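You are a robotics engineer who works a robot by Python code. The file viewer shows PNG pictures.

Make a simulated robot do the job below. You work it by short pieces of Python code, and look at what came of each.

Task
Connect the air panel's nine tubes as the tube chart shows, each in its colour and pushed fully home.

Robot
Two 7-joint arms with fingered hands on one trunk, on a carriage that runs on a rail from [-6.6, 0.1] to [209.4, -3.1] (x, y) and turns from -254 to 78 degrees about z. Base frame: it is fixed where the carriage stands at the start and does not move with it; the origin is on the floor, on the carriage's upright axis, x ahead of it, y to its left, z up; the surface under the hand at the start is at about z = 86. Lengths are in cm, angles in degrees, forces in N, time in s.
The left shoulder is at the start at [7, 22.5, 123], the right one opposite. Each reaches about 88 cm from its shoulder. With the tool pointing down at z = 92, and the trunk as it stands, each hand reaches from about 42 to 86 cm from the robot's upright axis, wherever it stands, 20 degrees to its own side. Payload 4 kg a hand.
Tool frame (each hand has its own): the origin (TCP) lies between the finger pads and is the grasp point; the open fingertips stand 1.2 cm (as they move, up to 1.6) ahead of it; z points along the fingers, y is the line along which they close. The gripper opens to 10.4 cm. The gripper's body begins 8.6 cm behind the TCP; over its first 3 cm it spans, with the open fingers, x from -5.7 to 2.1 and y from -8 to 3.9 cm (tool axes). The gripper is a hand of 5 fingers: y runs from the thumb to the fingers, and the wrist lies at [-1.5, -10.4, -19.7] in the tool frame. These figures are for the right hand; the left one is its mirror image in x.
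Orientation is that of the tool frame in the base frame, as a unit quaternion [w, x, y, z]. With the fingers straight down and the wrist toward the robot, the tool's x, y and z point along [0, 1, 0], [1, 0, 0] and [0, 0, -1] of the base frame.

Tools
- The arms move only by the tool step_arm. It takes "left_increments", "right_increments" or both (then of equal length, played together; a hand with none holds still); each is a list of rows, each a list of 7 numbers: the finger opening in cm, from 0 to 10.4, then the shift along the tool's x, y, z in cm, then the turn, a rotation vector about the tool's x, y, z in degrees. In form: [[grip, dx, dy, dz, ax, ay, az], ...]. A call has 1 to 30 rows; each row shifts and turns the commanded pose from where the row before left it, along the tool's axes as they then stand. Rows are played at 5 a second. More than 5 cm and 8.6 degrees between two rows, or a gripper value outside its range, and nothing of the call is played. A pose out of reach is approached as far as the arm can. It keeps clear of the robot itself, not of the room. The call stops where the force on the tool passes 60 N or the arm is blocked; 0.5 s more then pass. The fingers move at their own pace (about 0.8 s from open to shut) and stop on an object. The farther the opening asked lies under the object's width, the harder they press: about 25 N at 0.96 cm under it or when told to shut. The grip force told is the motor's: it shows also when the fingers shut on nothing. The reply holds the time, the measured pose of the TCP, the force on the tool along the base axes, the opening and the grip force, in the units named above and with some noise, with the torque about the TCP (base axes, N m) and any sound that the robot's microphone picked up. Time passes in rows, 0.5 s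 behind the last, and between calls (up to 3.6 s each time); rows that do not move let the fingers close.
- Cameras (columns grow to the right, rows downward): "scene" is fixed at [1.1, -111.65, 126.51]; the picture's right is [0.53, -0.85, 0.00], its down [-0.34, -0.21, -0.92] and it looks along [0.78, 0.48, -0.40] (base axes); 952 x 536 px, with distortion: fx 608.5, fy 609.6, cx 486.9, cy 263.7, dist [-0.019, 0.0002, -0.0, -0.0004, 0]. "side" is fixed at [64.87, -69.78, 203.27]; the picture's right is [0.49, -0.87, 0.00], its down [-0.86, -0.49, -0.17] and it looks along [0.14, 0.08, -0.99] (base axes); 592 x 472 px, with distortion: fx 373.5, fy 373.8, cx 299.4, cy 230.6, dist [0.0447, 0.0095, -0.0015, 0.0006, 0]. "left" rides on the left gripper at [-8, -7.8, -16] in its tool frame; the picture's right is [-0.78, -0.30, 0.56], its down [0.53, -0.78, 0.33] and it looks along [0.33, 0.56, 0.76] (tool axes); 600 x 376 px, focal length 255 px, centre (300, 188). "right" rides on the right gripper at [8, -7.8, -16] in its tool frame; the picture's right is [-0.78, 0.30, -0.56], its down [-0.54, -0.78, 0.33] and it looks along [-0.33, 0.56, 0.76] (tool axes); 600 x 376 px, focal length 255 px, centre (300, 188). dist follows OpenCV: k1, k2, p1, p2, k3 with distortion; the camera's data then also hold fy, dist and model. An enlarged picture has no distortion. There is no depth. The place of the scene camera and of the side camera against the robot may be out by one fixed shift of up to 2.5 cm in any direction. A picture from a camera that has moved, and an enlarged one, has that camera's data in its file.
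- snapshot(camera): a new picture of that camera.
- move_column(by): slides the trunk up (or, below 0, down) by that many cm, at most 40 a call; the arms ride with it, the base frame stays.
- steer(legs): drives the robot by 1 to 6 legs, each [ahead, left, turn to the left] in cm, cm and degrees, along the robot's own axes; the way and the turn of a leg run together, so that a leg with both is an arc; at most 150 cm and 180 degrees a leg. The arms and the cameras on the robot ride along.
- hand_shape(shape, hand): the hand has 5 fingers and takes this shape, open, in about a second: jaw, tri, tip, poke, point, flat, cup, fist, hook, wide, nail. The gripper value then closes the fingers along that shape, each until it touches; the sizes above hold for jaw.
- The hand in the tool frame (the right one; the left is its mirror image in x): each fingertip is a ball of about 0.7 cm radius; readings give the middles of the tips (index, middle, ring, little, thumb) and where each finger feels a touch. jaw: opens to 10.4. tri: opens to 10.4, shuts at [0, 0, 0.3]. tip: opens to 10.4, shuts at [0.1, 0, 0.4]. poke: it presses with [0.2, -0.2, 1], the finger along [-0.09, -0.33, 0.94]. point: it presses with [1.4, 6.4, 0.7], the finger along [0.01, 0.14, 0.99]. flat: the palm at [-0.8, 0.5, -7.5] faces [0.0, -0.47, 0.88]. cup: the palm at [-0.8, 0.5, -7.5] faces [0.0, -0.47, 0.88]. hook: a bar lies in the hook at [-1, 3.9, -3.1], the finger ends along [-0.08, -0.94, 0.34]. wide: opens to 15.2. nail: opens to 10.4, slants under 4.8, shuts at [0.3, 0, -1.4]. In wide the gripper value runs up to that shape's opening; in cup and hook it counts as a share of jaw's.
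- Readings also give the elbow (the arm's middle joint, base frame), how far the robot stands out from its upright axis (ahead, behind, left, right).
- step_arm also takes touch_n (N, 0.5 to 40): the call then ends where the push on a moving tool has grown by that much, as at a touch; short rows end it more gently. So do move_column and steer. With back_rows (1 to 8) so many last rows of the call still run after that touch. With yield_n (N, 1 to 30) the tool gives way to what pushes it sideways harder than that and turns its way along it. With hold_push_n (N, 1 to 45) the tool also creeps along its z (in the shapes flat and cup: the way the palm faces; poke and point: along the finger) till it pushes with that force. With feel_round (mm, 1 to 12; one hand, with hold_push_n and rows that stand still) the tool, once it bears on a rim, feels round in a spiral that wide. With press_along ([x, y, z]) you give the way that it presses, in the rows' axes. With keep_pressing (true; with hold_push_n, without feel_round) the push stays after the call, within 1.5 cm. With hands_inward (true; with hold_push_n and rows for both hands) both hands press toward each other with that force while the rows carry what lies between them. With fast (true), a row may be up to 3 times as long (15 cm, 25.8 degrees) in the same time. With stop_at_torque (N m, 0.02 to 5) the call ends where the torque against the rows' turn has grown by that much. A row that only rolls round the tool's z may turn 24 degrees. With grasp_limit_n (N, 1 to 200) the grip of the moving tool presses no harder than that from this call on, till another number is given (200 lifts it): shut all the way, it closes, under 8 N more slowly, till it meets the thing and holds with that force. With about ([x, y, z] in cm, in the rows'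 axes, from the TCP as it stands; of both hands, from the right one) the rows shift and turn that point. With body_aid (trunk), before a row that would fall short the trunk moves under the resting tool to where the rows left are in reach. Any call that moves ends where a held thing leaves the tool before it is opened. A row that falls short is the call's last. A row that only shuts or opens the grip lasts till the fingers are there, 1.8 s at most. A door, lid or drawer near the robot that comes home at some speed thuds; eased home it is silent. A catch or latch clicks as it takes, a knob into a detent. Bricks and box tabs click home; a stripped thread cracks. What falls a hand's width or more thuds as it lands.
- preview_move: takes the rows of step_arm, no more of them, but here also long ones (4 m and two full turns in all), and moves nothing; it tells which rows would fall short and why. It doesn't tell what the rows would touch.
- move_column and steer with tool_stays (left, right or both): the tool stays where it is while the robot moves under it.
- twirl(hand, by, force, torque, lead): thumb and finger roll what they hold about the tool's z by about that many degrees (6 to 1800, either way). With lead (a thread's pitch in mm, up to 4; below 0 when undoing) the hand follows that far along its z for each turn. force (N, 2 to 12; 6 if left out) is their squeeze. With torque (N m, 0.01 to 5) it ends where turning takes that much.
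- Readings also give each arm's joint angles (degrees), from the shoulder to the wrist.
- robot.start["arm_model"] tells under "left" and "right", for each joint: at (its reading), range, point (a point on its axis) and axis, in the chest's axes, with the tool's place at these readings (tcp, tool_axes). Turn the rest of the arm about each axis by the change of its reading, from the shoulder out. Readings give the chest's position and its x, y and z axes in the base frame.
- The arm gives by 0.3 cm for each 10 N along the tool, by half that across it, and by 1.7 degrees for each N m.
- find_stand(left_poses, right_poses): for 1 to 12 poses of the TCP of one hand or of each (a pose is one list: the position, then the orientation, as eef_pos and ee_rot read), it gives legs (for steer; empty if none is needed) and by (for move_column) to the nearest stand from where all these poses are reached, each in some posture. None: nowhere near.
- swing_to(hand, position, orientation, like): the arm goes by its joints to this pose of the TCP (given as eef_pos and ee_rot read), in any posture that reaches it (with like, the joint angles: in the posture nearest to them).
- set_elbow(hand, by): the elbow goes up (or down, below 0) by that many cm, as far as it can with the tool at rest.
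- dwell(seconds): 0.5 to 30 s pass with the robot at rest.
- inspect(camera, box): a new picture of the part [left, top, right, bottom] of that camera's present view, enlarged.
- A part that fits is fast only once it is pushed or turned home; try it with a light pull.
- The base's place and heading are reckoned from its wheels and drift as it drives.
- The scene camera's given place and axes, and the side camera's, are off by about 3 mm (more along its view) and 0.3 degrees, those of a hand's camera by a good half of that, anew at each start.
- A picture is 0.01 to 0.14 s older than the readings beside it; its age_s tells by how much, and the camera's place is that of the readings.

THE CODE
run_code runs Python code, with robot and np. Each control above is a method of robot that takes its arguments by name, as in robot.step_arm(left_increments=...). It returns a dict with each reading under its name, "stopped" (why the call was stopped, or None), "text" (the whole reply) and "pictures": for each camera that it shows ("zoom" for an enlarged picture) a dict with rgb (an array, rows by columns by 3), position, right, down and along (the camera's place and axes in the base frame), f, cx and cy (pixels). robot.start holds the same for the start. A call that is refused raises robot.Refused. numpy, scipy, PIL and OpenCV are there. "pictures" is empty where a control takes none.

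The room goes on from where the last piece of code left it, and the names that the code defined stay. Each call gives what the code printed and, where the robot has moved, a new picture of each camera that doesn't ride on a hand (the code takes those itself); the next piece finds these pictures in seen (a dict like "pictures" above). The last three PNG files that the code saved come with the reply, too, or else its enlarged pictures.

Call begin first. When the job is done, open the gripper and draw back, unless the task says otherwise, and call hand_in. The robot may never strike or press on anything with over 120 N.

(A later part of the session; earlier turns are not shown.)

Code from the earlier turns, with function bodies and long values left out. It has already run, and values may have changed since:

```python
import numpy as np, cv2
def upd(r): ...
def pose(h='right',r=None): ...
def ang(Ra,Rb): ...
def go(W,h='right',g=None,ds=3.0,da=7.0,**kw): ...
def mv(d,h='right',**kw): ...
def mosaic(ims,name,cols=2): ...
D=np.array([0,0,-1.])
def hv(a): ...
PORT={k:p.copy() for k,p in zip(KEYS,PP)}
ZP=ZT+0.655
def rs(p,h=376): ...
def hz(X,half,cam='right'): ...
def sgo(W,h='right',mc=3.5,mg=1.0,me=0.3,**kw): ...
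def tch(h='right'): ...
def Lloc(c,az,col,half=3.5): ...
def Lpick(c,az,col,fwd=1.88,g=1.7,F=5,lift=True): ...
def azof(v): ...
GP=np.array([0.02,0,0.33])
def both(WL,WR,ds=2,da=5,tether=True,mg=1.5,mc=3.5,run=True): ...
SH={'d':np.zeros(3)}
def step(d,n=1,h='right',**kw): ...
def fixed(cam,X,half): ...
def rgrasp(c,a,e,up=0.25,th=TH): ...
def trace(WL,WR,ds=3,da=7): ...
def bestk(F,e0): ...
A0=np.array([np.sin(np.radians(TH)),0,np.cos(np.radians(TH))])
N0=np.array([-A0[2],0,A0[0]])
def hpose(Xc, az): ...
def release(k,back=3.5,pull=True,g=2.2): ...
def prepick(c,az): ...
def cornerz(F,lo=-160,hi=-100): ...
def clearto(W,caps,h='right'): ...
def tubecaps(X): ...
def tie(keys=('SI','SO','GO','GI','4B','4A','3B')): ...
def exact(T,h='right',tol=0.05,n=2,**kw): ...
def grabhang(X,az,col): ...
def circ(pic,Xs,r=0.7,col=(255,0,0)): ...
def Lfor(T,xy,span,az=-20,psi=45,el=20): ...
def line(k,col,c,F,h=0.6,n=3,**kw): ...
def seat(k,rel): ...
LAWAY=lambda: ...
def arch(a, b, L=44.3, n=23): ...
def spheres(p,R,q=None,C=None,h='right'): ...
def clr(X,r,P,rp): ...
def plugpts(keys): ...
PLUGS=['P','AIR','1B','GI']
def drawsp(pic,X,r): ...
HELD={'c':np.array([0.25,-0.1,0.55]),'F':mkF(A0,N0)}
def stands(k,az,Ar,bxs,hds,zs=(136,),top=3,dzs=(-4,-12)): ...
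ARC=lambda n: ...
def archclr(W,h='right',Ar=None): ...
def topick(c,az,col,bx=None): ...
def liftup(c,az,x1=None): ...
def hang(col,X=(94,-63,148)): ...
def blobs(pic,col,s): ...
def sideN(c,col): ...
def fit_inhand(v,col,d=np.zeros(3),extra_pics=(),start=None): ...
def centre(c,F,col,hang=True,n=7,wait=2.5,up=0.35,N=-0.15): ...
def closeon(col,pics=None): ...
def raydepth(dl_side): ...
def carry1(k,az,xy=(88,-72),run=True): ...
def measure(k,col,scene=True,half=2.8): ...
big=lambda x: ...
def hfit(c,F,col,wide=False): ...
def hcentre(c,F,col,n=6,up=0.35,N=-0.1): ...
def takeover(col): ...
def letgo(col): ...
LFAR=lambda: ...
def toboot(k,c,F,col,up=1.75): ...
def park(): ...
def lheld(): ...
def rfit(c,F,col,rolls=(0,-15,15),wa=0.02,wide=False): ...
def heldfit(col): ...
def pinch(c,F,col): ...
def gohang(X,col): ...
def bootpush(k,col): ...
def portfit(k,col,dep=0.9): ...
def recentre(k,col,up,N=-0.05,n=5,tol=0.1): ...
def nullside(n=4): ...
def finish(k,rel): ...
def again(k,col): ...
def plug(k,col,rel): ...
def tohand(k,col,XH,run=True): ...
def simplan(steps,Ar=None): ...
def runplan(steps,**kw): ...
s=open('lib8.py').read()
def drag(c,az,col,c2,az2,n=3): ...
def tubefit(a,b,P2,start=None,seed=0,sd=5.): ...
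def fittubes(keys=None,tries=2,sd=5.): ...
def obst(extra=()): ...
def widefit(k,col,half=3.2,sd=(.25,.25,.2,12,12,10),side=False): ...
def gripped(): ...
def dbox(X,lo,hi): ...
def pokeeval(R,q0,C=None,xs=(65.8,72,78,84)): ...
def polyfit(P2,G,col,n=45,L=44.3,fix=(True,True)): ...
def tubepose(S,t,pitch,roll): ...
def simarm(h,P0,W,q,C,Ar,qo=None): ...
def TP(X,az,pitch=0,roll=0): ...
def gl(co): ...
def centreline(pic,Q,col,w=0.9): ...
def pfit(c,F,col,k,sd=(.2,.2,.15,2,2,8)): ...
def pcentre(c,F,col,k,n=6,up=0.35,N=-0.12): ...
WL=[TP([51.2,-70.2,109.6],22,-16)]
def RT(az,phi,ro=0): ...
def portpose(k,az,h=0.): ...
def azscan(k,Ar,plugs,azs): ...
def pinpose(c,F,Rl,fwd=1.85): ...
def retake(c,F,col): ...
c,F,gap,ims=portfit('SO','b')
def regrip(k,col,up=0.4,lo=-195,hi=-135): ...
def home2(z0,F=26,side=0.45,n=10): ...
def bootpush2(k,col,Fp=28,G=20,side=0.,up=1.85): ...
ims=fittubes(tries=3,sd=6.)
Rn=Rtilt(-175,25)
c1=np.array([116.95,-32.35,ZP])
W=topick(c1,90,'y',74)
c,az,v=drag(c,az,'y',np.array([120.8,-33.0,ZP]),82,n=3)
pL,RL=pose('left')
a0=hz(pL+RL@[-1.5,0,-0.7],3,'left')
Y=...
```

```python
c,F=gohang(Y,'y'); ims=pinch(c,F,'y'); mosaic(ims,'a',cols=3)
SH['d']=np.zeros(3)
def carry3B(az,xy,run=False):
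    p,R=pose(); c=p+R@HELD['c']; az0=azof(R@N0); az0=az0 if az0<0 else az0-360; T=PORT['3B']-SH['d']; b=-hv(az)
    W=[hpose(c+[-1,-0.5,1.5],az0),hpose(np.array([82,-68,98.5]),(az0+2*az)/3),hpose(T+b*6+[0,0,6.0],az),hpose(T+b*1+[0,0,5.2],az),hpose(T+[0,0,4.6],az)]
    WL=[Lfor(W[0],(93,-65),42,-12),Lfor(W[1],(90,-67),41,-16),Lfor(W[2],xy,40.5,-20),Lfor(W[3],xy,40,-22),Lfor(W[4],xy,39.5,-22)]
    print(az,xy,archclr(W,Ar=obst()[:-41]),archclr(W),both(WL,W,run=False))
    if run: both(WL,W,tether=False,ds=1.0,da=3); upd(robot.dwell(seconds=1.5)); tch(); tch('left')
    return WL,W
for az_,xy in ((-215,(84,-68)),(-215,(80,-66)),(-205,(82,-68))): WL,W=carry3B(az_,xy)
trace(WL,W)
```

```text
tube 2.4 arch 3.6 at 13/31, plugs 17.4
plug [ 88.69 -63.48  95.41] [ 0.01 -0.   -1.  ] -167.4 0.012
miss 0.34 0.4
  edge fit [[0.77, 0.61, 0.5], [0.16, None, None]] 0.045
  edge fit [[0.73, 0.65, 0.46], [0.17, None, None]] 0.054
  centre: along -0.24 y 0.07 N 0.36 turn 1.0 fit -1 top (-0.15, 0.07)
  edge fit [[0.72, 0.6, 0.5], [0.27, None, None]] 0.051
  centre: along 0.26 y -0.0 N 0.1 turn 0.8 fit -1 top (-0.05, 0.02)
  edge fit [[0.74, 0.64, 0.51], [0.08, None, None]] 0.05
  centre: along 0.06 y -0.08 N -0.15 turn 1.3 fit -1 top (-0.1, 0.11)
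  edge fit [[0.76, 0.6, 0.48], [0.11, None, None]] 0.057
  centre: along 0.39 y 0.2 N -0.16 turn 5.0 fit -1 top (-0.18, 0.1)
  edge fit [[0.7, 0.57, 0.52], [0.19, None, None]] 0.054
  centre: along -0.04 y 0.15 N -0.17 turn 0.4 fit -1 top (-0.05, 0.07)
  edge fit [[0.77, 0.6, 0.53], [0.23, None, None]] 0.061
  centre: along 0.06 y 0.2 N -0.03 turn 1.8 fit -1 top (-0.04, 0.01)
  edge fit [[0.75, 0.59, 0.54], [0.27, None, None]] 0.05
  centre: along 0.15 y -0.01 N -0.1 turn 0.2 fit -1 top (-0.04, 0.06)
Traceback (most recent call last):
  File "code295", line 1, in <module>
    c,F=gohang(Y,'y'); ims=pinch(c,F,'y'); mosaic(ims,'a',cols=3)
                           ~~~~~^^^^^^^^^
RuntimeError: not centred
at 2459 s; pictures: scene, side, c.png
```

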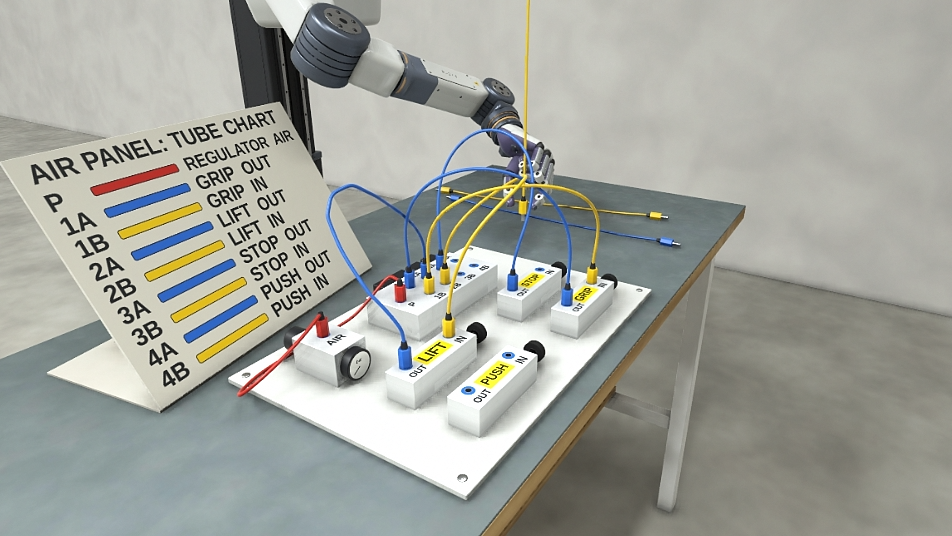

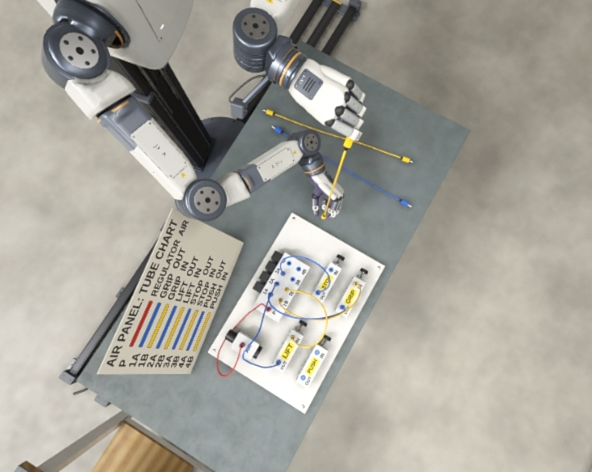

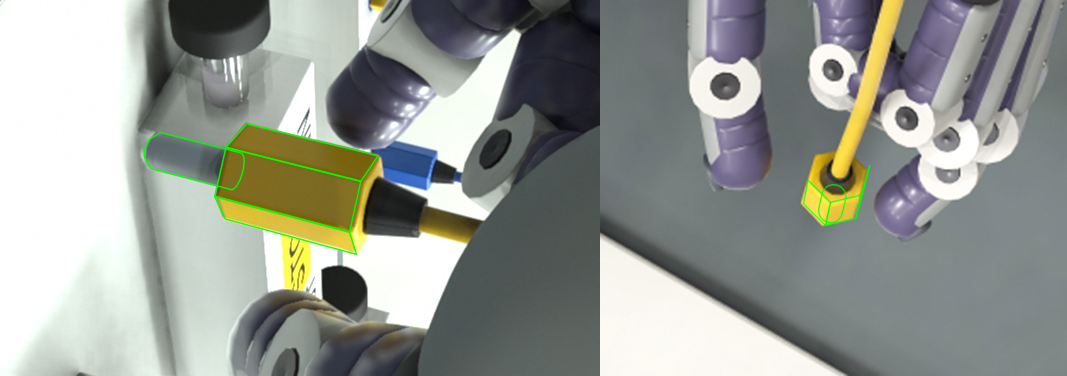

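```python
src='''
def centre(c,F,col,hang=True,n=7,wait=1.5,up=0.33,N=-0.12):
    want=GP+A0*up+N0*N+[0,0.03,0]
    for i in range(n):
        E=[]
        for j in range(2):
            upd(robot.dwell(seconds=wait if j==0 else 0.7)); p,R=pose(); c,F,e1=rfit(c,F,col,wa=0.02 if hang else 0.005); E.append(R.T@(c-p)-want)
        er=np.mean(E,0); T=rgrasp(c,D if hang else F[:,2],bestk(F,R@N0)); da=ang(R,T[1])
        print('  centre: along',round(er@A0,2),'y',round(er[1],2),'N',round(er@N0,2),'turn',round(da,1),'spread',round(np.linalg.norm(E[0]-E[1]),2),'top',sideN(c,col) if hang else '')
        if abs(er@A0)<0.16 and abs(er[1])<0.22 and abs(er@N0)<0.12 and da<6.5: return c,F
        if da>=6.5: go([(c-T[1]@want,T[1])],ds=0.5,da=2)
        else: step(R@er*(0.8 if np.linalg.norm(er)>0.4 else 0.45),n=4)
    raise RuntimeError('not centred')
'''
open('lib9.py','a').write(src); exec(src)
import io,contextlib
ims=pinch(c,F,'y'); mosaic(ims,'a',cols=3)
SH['d']=np.zeros(3)
def carry3B(az,xy,run=False):
    p,R=pose(); c=p+R@HELD['c']; az0=azof(R@N0); az0=az0 if az0<0 else az0-360; T=PORT['3B']-SH['d']; b=-hv(az)
    W=[hpose(c+[-1,-0.5,1.5],az0),hpose(np.array([82,-68,98.5]),(az0+2*az)/3),hpose(T+b*6+[0,0,6.0],az),hpose(T+b*1+[0,0,5.2],az),hpose(T+[0,0,4.6],az)]
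    WL=[Lfor(W[0],(93,-65),42,-12),Lfor(W[1],(90,-67),41,-16),Lfor(W[2],xy,40.5,-20),Lfor(W[3],xy,40,-22),Lfor(W[4],xy,39.5,-22)]
    print(az,xy,archclr(W,Ar=obst()[:-41]),archclr(W),both(WL,W,run=False))
    if run: both(WL,W,tether=False,ds=1.0,da=3); upd(robot.dwell(seconds=1.5)); tch(); tch('left')
    return WL,W
for az_,xy in ((-215,(84,-68)),(-215,(80,-66)),(-205,(82,-68))): WL,W=carry3B(az_,xy)
trace(WL,W)
```

```text
edge fit [[0.78, 0.56, 0.55], [0.16, None, None]] 0.053
  edge fit [[0.79, 0.57, 0.54], [0.16, None, None]] 0.052
  centre: along -0.15 y 0.25 N 0.02 turn 2.1 spread 0.01 top (-0.16, 0.08)
  edge fit [[0.78, 0.59, 0.54], [0.12, None, None]] 0.055
  edge fit [[0.78, 0.59, 0.54], [0.12, None, None]] 0.064
  centre: along -0.02 y 0.18 N -0.16 turn 3.3 spread 0.01 top (-0.25, 0.14)
  edge fit [[0.79, 0.58, 0.54], [0.14, None, None]] 0.054
  edge fit [[0.78, 0.57, 0.55], [0.15, None, None]] 0.059
  centre: along 0.07 y 0.16 N -0.13 turn 2.5 spread 0.01 top (-0.21, 0.1)
  edge fit [[0.77, 0.6, 0.52], [0.15, None, None]] 0.055
  edge fit [[0.78, 0.59, 0.51], [0.15, None, None]] 0.056
  centre: along 0.05 y 0.03 N 0.09 turn 3.6 spread 0.01 top (-0.19, 0.11)
   r touch [[0.11, 0.67, 0.37], [0.0, -0.66, 0.29]]  tips [0.11, 1.0, 0.4] [-0.03, -1.07, 0.32] w 0.59 24.6 F [-0.01, -0.15, -0.13]
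held [0.32 0.03 0.62] [ 0.77 -0.05  0.63] [[0.51, 0.59, 0.31], [0.8, 0.26, 0.36], [0.68, None, None]] [-0.11  0.2   0.03] [-0.14  0.16 -0.02]
depth fix 0.01 [0.31 0.04 0.63]
-215 (84, -68) arch 1.2 at 23/23, plugs 1.9 arch 1.0 at 18/23, plugs 1.9 {'chart': 6.2, 'err': 0.0, 'gap': 12.6, 'low': 99.3, 'span': 43.1}
-215 (80, -66) arch 1.2 at 23/23, plugs 1.9 arch 1.0 at 18/23, plugs 1.9 {'chart': 6.2, 'err': 0.8, 'gap': 11.6, 'low': 99.3, 'span': 43.1}
-205 (82, -68) arch 1.6 at 20/20, plugs 1.8 arch 1.1 at 20/20, plugs 1.8 {'chart': 5.4, 'err': 0.0, 'gap': 14.2, 'low': 99.3, 'span': 43.1}
0 gap 17.8 ((4, 0), 1) 1 chart 6.2 err 0.0 |q6| 92 jm 19 L [99, -4, -85, 86, 18, -72, 62] R [52, 29, -88, 86, -2, -92, 50]
1 gap 16.4 ((4, 0), 4) 4 chart 6.7 err 0.0 |q6| 94 jm 15 L [99, -8, -84, 78, 19, -65, 59] R [55, 23, -79, 66, 5, -99, 53]
2 gap 14.2 ((4, 0), 3) 3 chart 7.7 err 0.02 |q6| 98 jm 3 L [100, -20, -89, 62, 20, -56, 62] R [54, 27, -76, 58, 8, -98, 56]
3 gap 14.3 ((4, 0), 1) 2 chart 5.7 err 0.0 |q6| 98 jm 4 L [97, -19, -90, 64, 17, -54, 63] R [51, 35, -76, 66, 8, -98, 57]
4 gap 14.2 ((4, 1), 1) 1 chart 5.4 err 0.0 |q6| 97 jm 4 L [96, -19, -91, 64, 16, -54, 65] R [50, 36, -76, 66, 8, -97, 58]
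at 2476 s; pictures: scene, side, c.png, a.png
```

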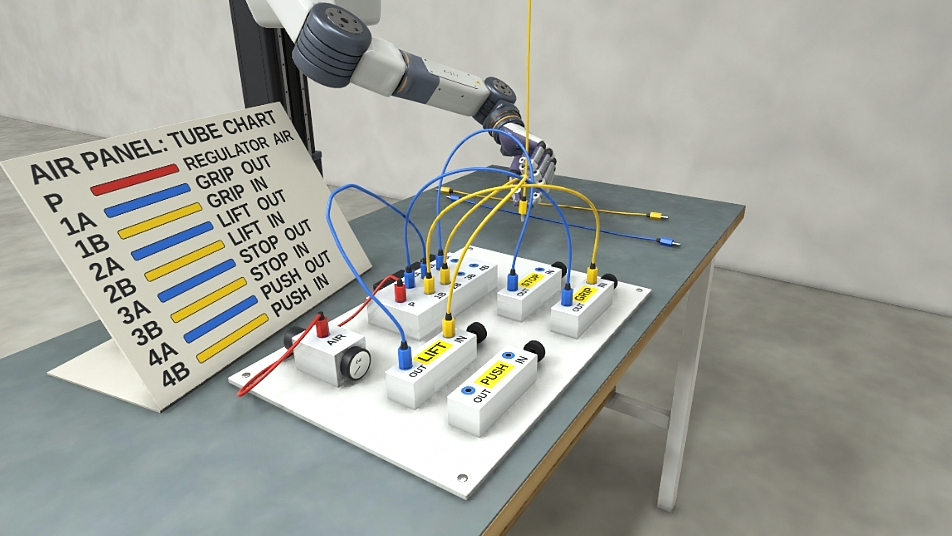

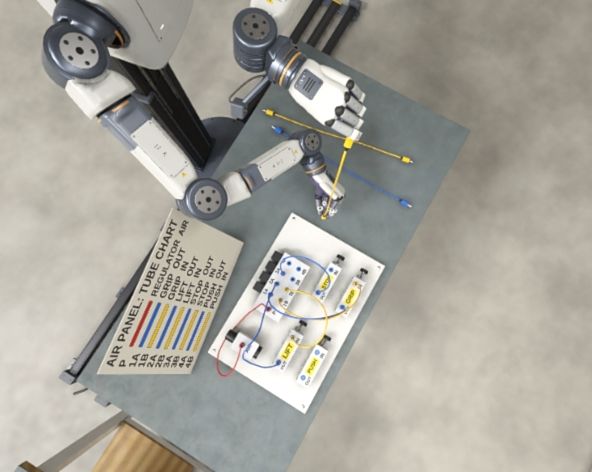

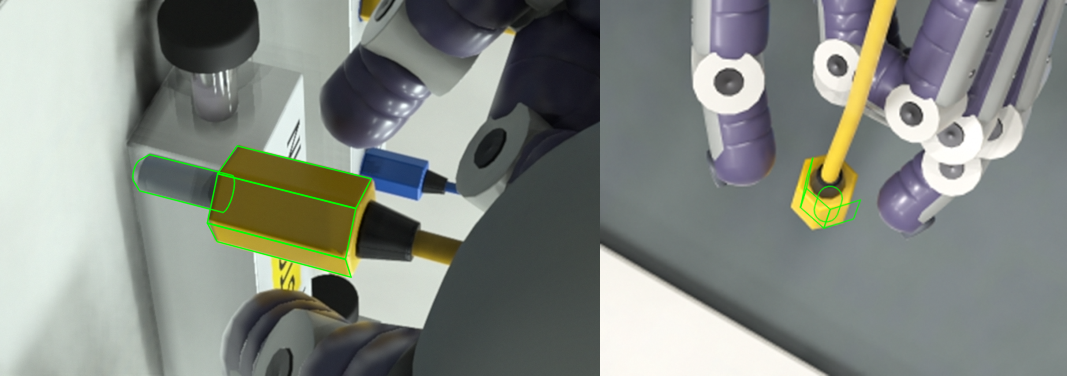

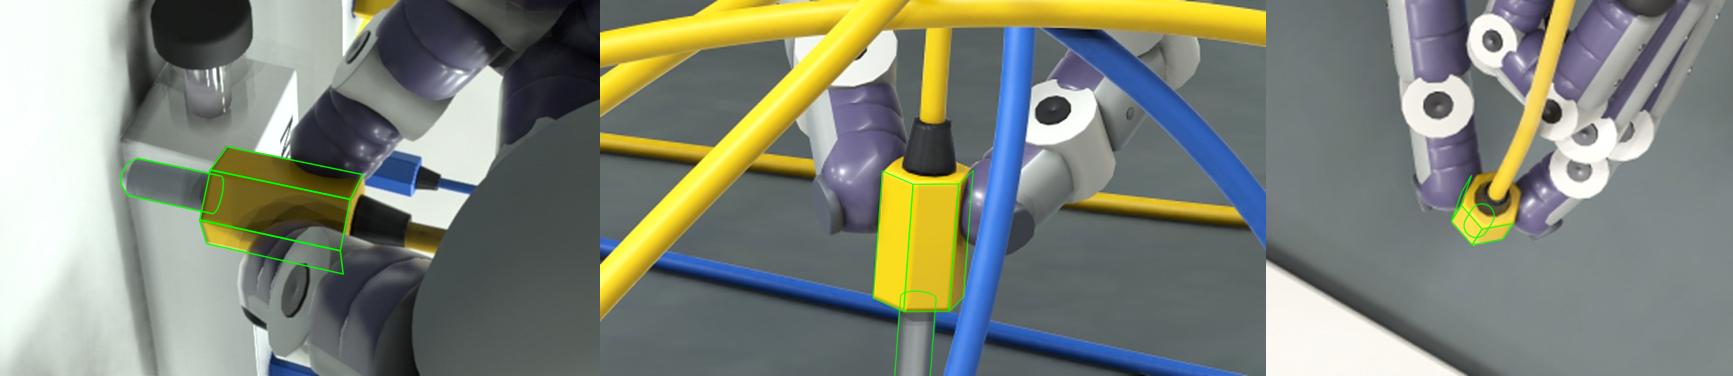

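```python
WL,W=carry3B(-215,(84,-68),run=True)
print(pose(),pose('left'))
rel,c,F,ims=widefit('3B','y',sd=(.2,.2,.15,6,6,6))
print(rel,c,F)
```

```text
-215 (84, -68) arch 1.2 at 23/23, plugs 1.9 arch 1.0 at 18/23, plugs 1.9 {'chart': 6.2, 'err': 0.0, 'gap': 12.6, 'low': 99.3, 'span': 43.1}
   r touch [[0.06, 0.73, 0.41], [0.11, -0.59, 0.3]]  tips [0.11, 1.0, 0.4] [0.14, -1.13, 0.29] w 0.54 25.1 F [-0.02, 0.22, -0.34]
   l touch [[-0.22, 0.12, -0.87], [-0.23, -0.44, -0.96]]  tips [-0.55, 0.51, -1.4] [-0.25, -0.9, -1.52] w 0.02 6.5 F [-0.04, -0.05, -0.19]
(array([ 68.43, -64.88,  96.13]), array([[ 0.5 , -0.58, -0.65],
       [-0.4 , -0.82,  0.42],
       [-0.77,  0.05, -0.63]])) (array([ 84.18, -69.18, 136.13]), array([[ 0.87, -0.49, -0.04],
       [-0.35, -0.56, -0.75],
       [ 0.34,  0.67, -0.66]]))
3B tip-port [-0.16  0.49  1.86] axis [-0.   -0.02 -1.  ] in-hand [ 0.38 -0.14  0.82] [ 0.78 -0.04  0.63] [-0.63 -0.06  0.78] [[0.43, 0.67, 0.31], [0.69, 0.62, 0.33]] ['3B', '4B']
[-0.16  0.49  1.86] [ 68.16 -64.57  95.31] [[-0.78  0.62 -0.  ]
 [ 0.62  0.78 -0.02]
 [-0.01 -0.02 -1.  ]]
at 2486 s; pictures: scene, side, 3185_zoom.png, 3186_zoom.png
```

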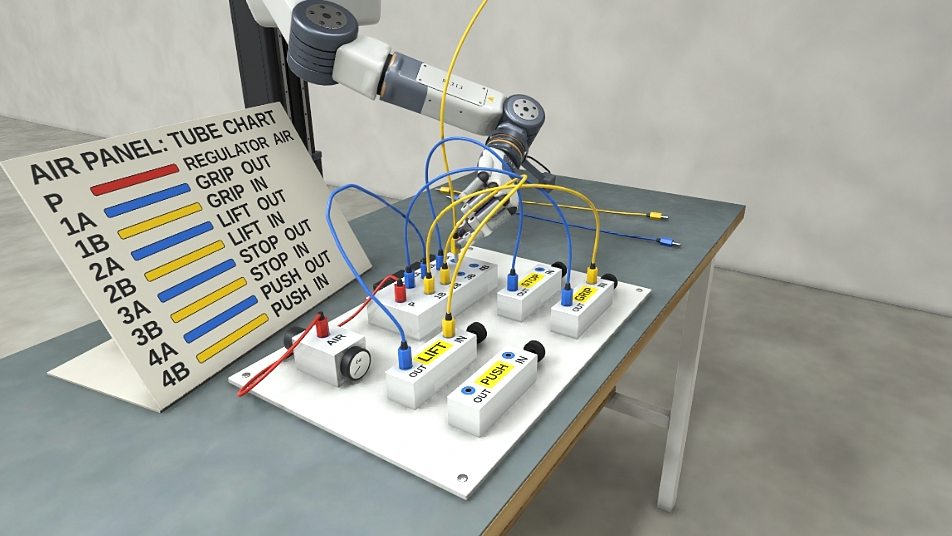

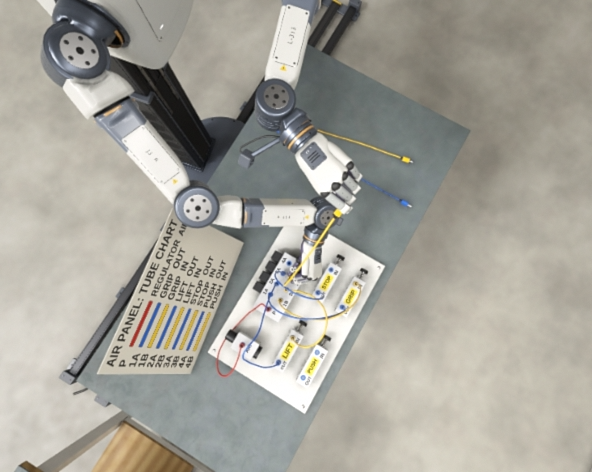

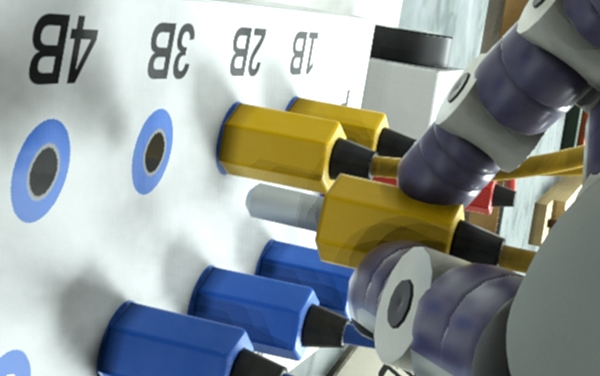

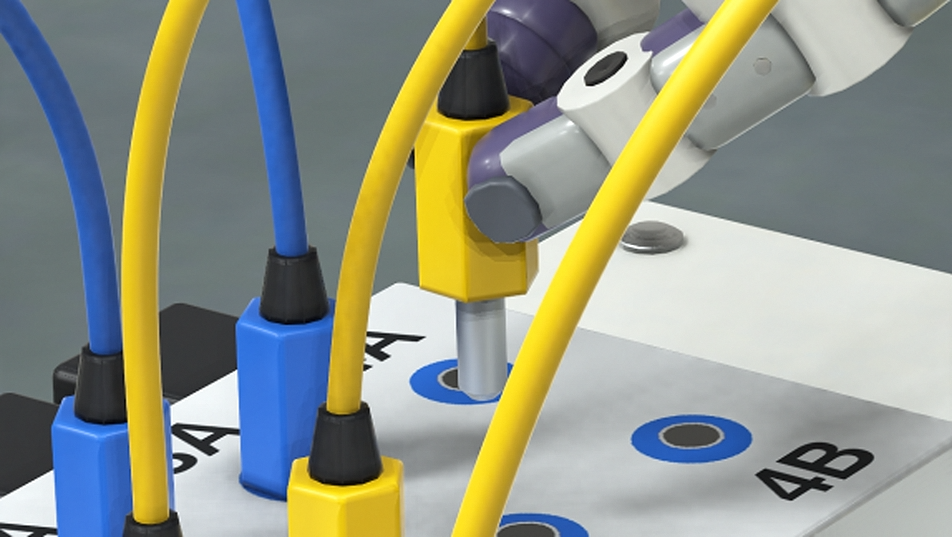

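```python
mv([0,0,-1.5],'left')
rel,c,F,ims=line('3B','y',c,F)
tch()
```

```text
3B tip-port [0.07 0.02 0.58] axis [ 0.03  0.03 -1.  ] rings ['3B', '4B'] d [-0.21  0.51 -0.17] t 0.44 lat -0.04 margin 37.9 in-hand [0.19 0.06 0.65] [ 0.78 -0.07  0.62] [[0.13, 0.67, 0.4]]
   r touch [[0.15, 0.68, 0.39], [0.13, -0.63, 0.3]]  tips [0.11, 1.0, 0.4] [0.14, -1.13, 0.29] w 0.55 25.5 F [0.27, 0.14, -0.3]
at 2489 s; pictures: scene, side, 3192_zoom.png, 3193_zoom.png
```

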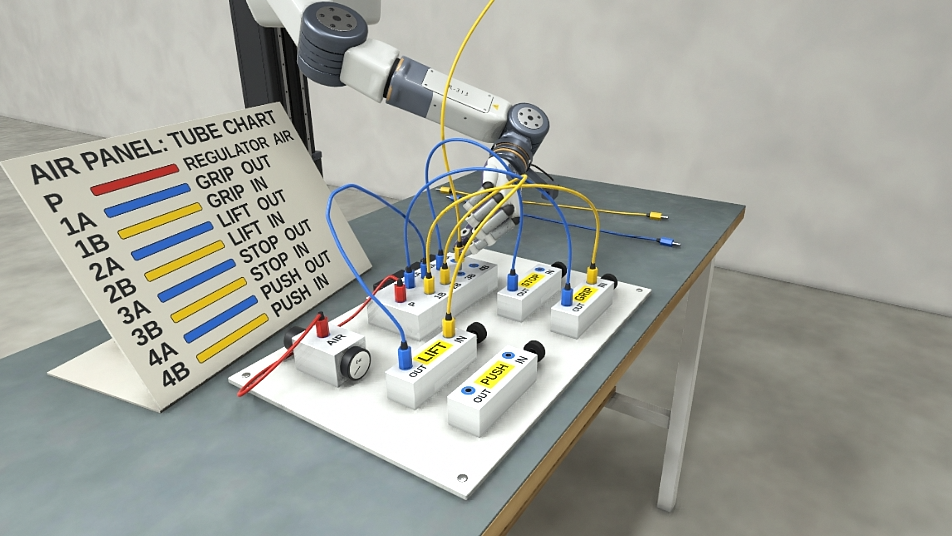

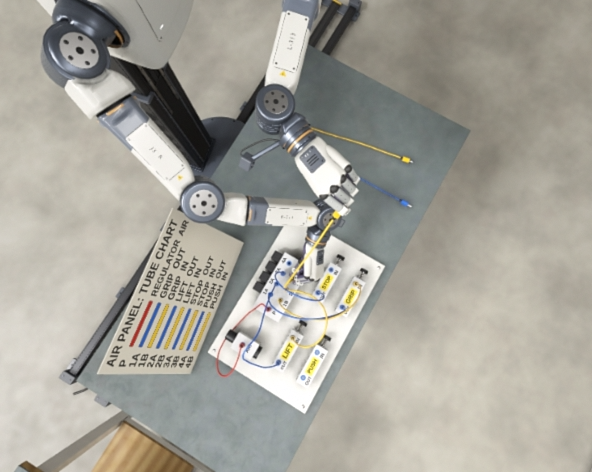

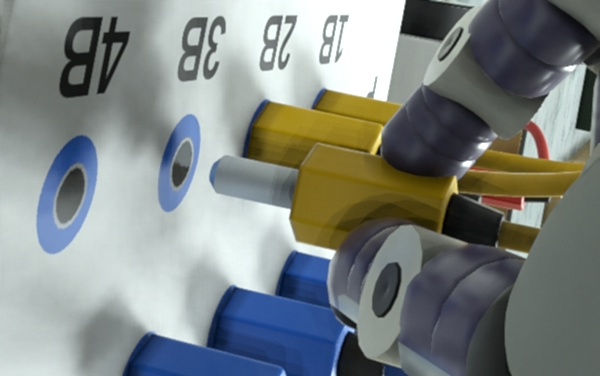

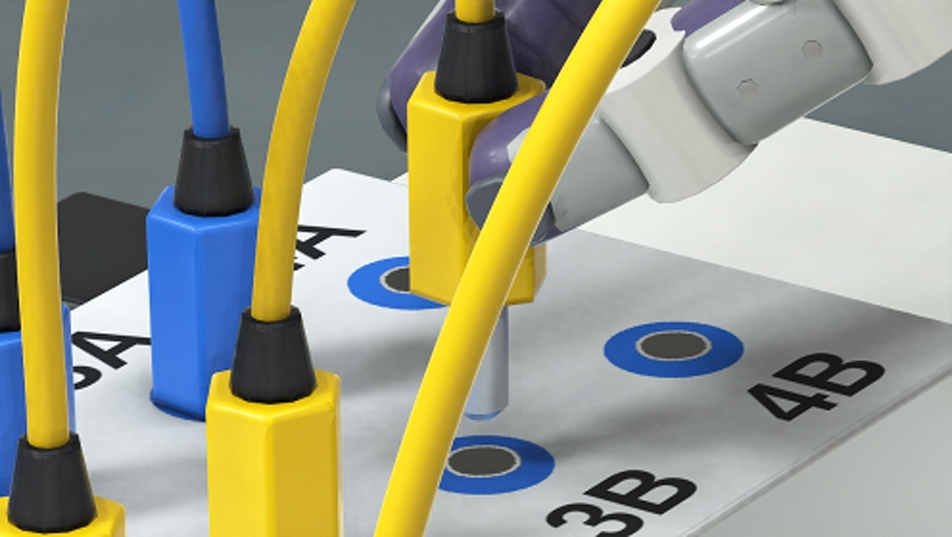

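```python
plug('3B','y',rel)
```

```text
STOPPED: stopped in row 9 (right hand): the force on the tool changed by as much as was asked; the commanded pose now lies on the row's line, as far along as the tool got
depth 0.6 [0.6, -0.1, 0.3]
depth 1.16 [0.1, -0.2, 7.8] {} []
   r touch [[0.06, 0.72, 0.39], [-0.07, -0.54, 0.29]]  tips [0.11, 1.0, 0.4] [0.02, -1.11, 0.29] w 0.54 25.1 F [0.35, -0.25, 4.5]
push 27 depth 2.49 [6.0, 0.5, 18.6] ['heard: snap']
   r touch [[-0.21, 0.69, 0.89], [-0.69, -0.41, 0.28]]  tips [0.05, 0.72, 0.21] [-0.72, -0.78, 0.16] w 0.48 25.1 F [2.03, -0.4, 15.12]
[ 5.7  -2.27  0.23]
HOME 3B
at 2503 s; pictures: scene, side, a.png
```

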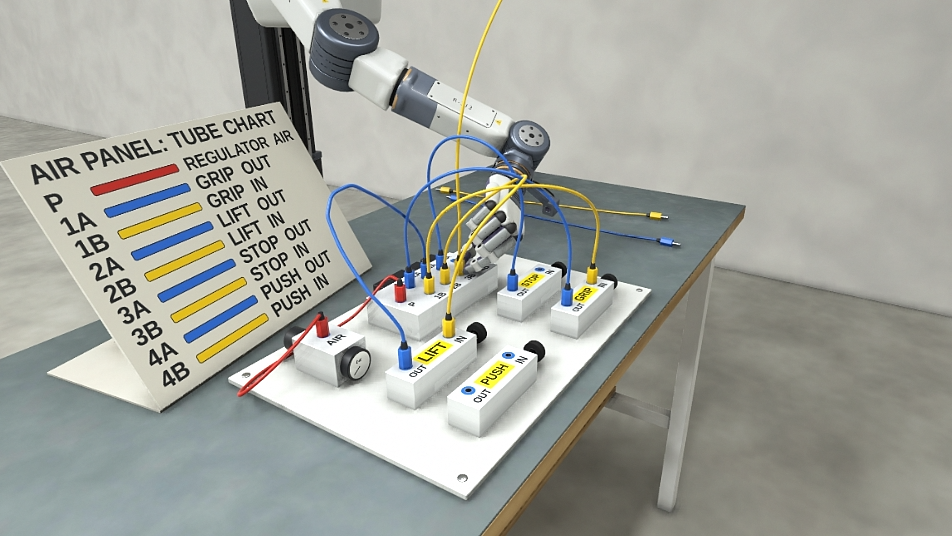

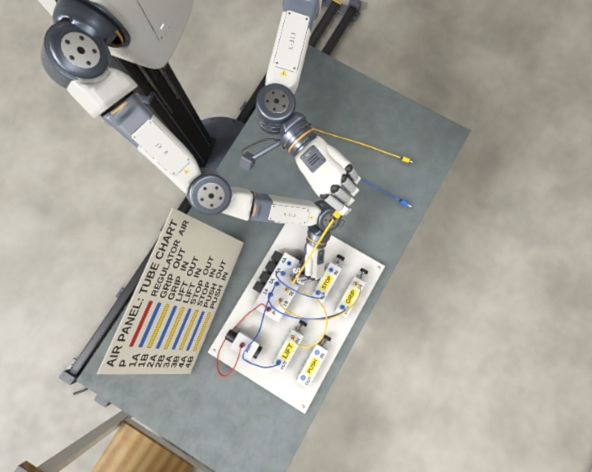

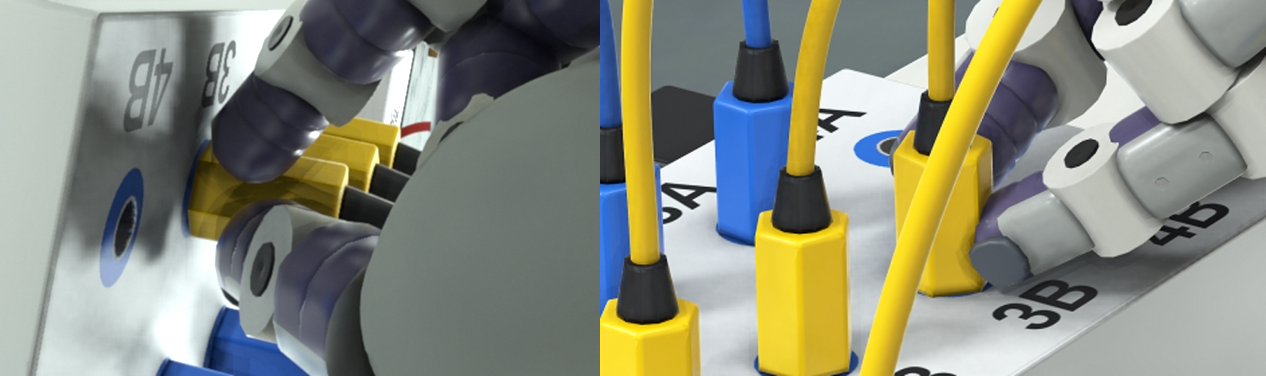

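```python
release('3B',g=2.0)
PLUGS.append('3B'); print(PLUGS)
print(pose()[0], pose('left')[0])
import dis
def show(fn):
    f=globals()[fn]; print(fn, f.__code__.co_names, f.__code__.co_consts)
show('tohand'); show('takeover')
hits=[k for k,v in globals().items() if isinstance(v,str) and 'def tohand' in v]; print(hits)
import linecache
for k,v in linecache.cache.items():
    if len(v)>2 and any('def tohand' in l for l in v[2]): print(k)
```

```text
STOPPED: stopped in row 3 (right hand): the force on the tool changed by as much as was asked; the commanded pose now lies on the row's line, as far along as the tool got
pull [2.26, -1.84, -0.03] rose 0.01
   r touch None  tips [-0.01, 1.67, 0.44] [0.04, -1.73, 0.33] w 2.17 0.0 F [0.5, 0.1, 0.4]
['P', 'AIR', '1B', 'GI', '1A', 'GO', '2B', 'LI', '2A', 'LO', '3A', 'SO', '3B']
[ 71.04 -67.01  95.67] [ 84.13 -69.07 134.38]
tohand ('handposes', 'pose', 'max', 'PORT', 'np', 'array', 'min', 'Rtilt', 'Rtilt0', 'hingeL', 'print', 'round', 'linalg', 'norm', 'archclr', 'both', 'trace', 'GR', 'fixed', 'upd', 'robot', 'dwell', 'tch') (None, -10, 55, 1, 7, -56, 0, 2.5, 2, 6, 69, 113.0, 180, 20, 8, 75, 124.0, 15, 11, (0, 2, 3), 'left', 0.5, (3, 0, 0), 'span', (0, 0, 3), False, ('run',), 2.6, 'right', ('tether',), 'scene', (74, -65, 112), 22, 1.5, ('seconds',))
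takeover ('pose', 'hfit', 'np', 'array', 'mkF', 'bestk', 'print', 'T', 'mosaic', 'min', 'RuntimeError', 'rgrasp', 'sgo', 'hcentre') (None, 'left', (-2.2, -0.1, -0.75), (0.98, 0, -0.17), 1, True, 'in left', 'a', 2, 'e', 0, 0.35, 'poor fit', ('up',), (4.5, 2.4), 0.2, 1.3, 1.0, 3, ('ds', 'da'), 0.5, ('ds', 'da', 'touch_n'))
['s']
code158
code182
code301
at 2509 s; pictures: scene, side
```

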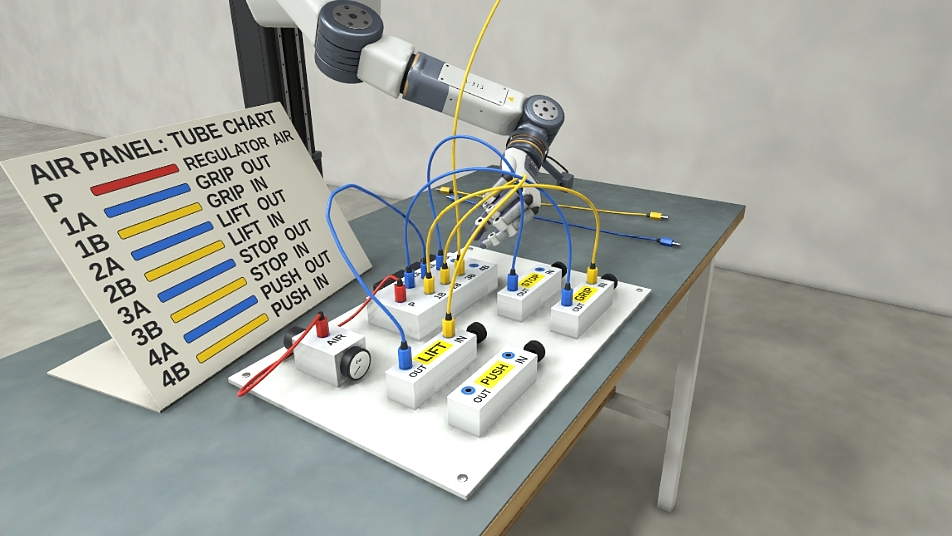

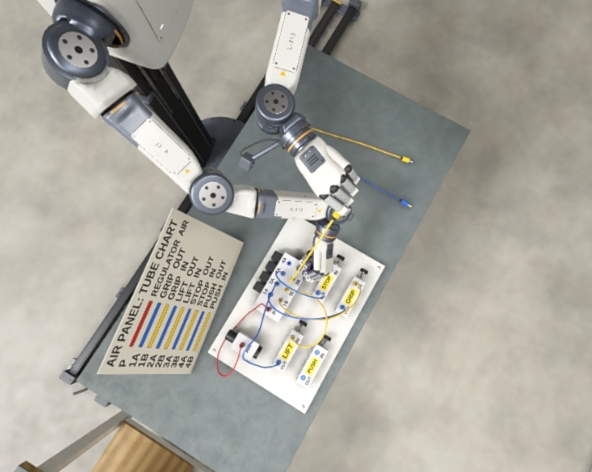

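```python
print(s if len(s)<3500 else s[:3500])
def findsrc(name,last=True):
    out=[]
    for k,v in linecache.cache.items():
        if k.startswith('code') and len(v)>2:
            L=v[2]
            for i,l in enumerate(L):
                if l.startswith('def '+name+'('):
                    j=i+1
                    while j<len(L) and (L[j].startswith(' ') or L[j].strip()==''): j+=1
                    out.append((int(k[4:]),''.join(L[i:j])))
    out.sort()
    return out[-1] if out else None
for n in ['handposes','both','archclr','hpose']:
    print(findsrc(n))
```

```text
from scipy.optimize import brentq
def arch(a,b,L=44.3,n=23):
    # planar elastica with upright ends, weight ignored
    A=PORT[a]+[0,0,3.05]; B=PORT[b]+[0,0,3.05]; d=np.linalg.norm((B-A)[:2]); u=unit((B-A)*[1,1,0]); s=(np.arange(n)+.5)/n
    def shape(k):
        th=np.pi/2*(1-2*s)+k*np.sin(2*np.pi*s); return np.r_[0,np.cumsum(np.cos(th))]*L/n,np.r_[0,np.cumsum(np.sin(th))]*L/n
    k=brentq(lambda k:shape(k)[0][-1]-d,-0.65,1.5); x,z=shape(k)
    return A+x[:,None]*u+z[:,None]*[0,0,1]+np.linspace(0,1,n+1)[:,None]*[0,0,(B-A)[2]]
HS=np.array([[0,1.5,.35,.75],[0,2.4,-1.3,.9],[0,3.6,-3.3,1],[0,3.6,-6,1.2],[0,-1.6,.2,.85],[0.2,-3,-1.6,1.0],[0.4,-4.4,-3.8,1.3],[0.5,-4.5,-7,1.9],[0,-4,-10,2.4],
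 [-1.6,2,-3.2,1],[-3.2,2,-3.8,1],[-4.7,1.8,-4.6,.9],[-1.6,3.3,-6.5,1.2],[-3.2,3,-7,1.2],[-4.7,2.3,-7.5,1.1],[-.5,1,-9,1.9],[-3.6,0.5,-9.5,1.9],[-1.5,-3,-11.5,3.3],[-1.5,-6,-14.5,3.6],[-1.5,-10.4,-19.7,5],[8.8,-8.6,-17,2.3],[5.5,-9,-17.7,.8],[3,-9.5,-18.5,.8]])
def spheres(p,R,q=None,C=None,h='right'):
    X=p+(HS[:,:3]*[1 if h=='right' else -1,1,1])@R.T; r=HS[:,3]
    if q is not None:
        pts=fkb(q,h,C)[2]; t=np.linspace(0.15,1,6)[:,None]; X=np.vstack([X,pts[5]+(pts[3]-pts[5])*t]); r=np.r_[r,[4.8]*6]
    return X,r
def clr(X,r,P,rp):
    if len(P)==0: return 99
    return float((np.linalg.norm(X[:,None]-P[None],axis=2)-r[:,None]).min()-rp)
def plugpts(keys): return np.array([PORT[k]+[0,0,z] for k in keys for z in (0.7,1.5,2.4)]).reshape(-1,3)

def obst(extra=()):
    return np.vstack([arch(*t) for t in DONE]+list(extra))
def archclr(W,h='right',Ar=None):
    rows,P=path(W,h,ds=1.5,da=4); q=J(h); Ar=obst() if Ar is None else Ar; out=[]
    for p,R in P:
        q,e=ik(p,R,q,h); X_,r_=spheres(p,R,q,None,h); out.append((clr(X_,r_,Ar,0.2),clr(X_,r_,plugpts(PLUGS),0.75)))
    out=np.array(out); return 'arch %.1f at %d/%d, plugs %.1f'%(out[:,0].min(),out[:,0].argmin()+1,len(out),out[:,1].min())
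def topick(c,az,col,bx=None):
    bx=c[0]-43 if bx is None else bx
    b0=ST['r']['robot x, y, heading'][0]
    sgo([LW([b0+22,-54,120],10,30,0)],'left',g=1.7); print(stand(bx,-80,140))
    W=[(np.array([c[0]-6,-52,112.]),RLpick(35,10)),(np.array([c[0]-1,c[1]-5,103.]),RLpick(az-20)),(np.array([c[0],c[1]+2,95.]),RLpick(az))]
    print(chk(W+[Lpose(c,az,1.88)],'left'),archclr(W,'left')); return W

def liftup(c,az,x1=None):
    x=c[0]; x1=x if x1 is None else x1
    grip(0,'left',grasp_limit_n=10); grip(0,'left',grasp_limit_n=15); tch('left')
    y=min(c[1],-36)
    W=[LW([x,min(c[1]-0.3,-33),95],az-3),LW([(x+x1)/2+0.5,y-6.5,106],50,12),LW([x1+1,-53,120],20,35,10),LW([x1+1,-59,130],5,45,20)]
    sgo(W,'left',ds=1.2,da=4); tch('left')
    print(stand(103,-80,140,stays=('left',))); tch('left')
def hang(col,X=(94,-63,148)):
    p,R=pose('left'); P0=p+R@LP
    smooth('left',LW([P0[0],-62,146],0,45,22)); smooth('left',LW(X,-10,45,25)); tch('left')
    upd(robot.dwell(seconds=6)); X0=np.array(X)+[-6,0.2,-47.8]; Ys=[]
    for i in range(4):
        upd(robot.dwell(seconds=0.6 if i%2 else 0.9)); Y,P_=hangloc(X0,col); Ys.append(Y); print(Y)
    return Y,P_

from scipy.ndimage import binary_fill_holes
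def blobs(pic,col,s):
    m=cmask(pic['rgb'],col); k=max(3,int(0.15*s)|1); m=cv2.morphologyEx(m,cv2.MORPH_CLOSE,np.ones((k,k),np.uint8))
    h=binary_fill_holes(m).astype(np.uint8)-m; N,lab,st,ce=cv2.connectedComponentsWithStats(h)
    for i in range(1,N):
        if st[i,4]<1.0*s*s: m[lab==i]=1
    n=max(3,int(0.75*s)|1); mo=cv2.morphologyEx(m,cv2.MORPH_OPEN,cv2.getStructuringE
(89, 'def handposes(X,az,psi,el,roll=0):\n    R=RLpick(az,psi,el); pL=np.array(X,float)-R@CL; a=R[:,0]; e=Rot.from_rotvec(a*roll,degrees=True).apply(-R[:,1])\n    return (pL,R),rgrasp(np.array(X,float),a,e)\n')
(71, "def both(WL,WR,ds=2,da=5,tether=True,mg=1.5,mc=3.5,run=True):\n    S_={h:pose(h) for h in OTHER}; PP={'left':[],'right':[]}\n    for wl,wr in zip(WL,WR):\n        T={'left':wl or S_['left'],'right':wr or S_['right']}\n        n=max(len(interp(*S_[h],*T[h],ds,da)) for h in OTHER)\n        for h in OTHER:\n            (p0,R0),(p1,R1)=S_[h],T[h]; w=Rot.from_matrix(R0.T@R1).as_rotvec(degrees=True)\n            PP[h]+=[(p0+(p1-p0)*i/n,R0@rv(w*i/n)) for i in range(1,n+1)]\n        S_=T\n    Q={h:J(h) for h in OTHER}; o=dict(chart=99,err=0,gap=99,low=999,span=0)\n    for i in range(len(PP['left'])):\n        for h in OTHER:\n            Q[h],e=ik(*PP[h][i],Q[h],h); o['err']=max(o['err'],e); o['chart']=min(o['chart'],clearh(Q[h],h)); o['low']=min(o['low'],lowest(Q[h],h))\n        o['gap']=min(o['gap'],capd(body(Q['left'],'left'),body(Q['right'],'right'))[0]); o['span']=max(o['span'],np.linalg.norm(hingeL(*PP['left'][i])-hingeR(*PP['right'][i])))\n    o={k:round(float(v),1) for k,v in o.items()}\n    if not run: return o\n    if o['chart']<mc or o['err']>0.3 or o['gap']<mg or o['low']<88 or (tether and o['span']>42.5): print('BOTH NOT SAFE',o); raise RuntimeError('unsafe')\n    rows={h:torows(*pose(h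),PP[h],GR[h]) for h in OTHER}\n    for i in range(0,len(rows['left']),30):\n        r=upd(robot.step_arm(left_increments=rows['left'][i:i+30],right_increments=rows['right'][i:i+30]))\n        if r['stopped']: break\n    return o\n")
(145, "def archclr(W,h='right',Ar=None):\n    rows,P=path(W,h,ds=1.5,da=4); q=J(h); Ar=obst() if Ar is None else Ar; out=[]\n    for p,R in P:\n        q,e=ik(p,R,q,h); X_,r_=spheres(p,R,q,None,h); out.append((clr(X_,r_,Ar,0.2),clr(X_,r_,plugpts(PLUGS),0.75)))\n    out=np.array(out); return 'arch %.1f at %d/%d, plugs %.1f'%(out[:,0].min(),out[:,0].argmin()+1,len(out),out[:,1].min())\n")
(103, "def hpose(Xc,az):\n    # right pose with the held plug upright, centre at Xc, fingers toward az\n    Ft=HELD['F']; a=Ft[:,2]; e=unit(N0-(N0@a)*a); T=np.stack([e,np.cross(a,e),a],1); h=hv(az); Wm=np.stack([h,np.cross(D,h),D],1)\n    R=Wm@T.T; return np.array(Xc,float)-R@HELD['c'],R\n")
at 2509 s; pictures: none, as the robot has not moved
```

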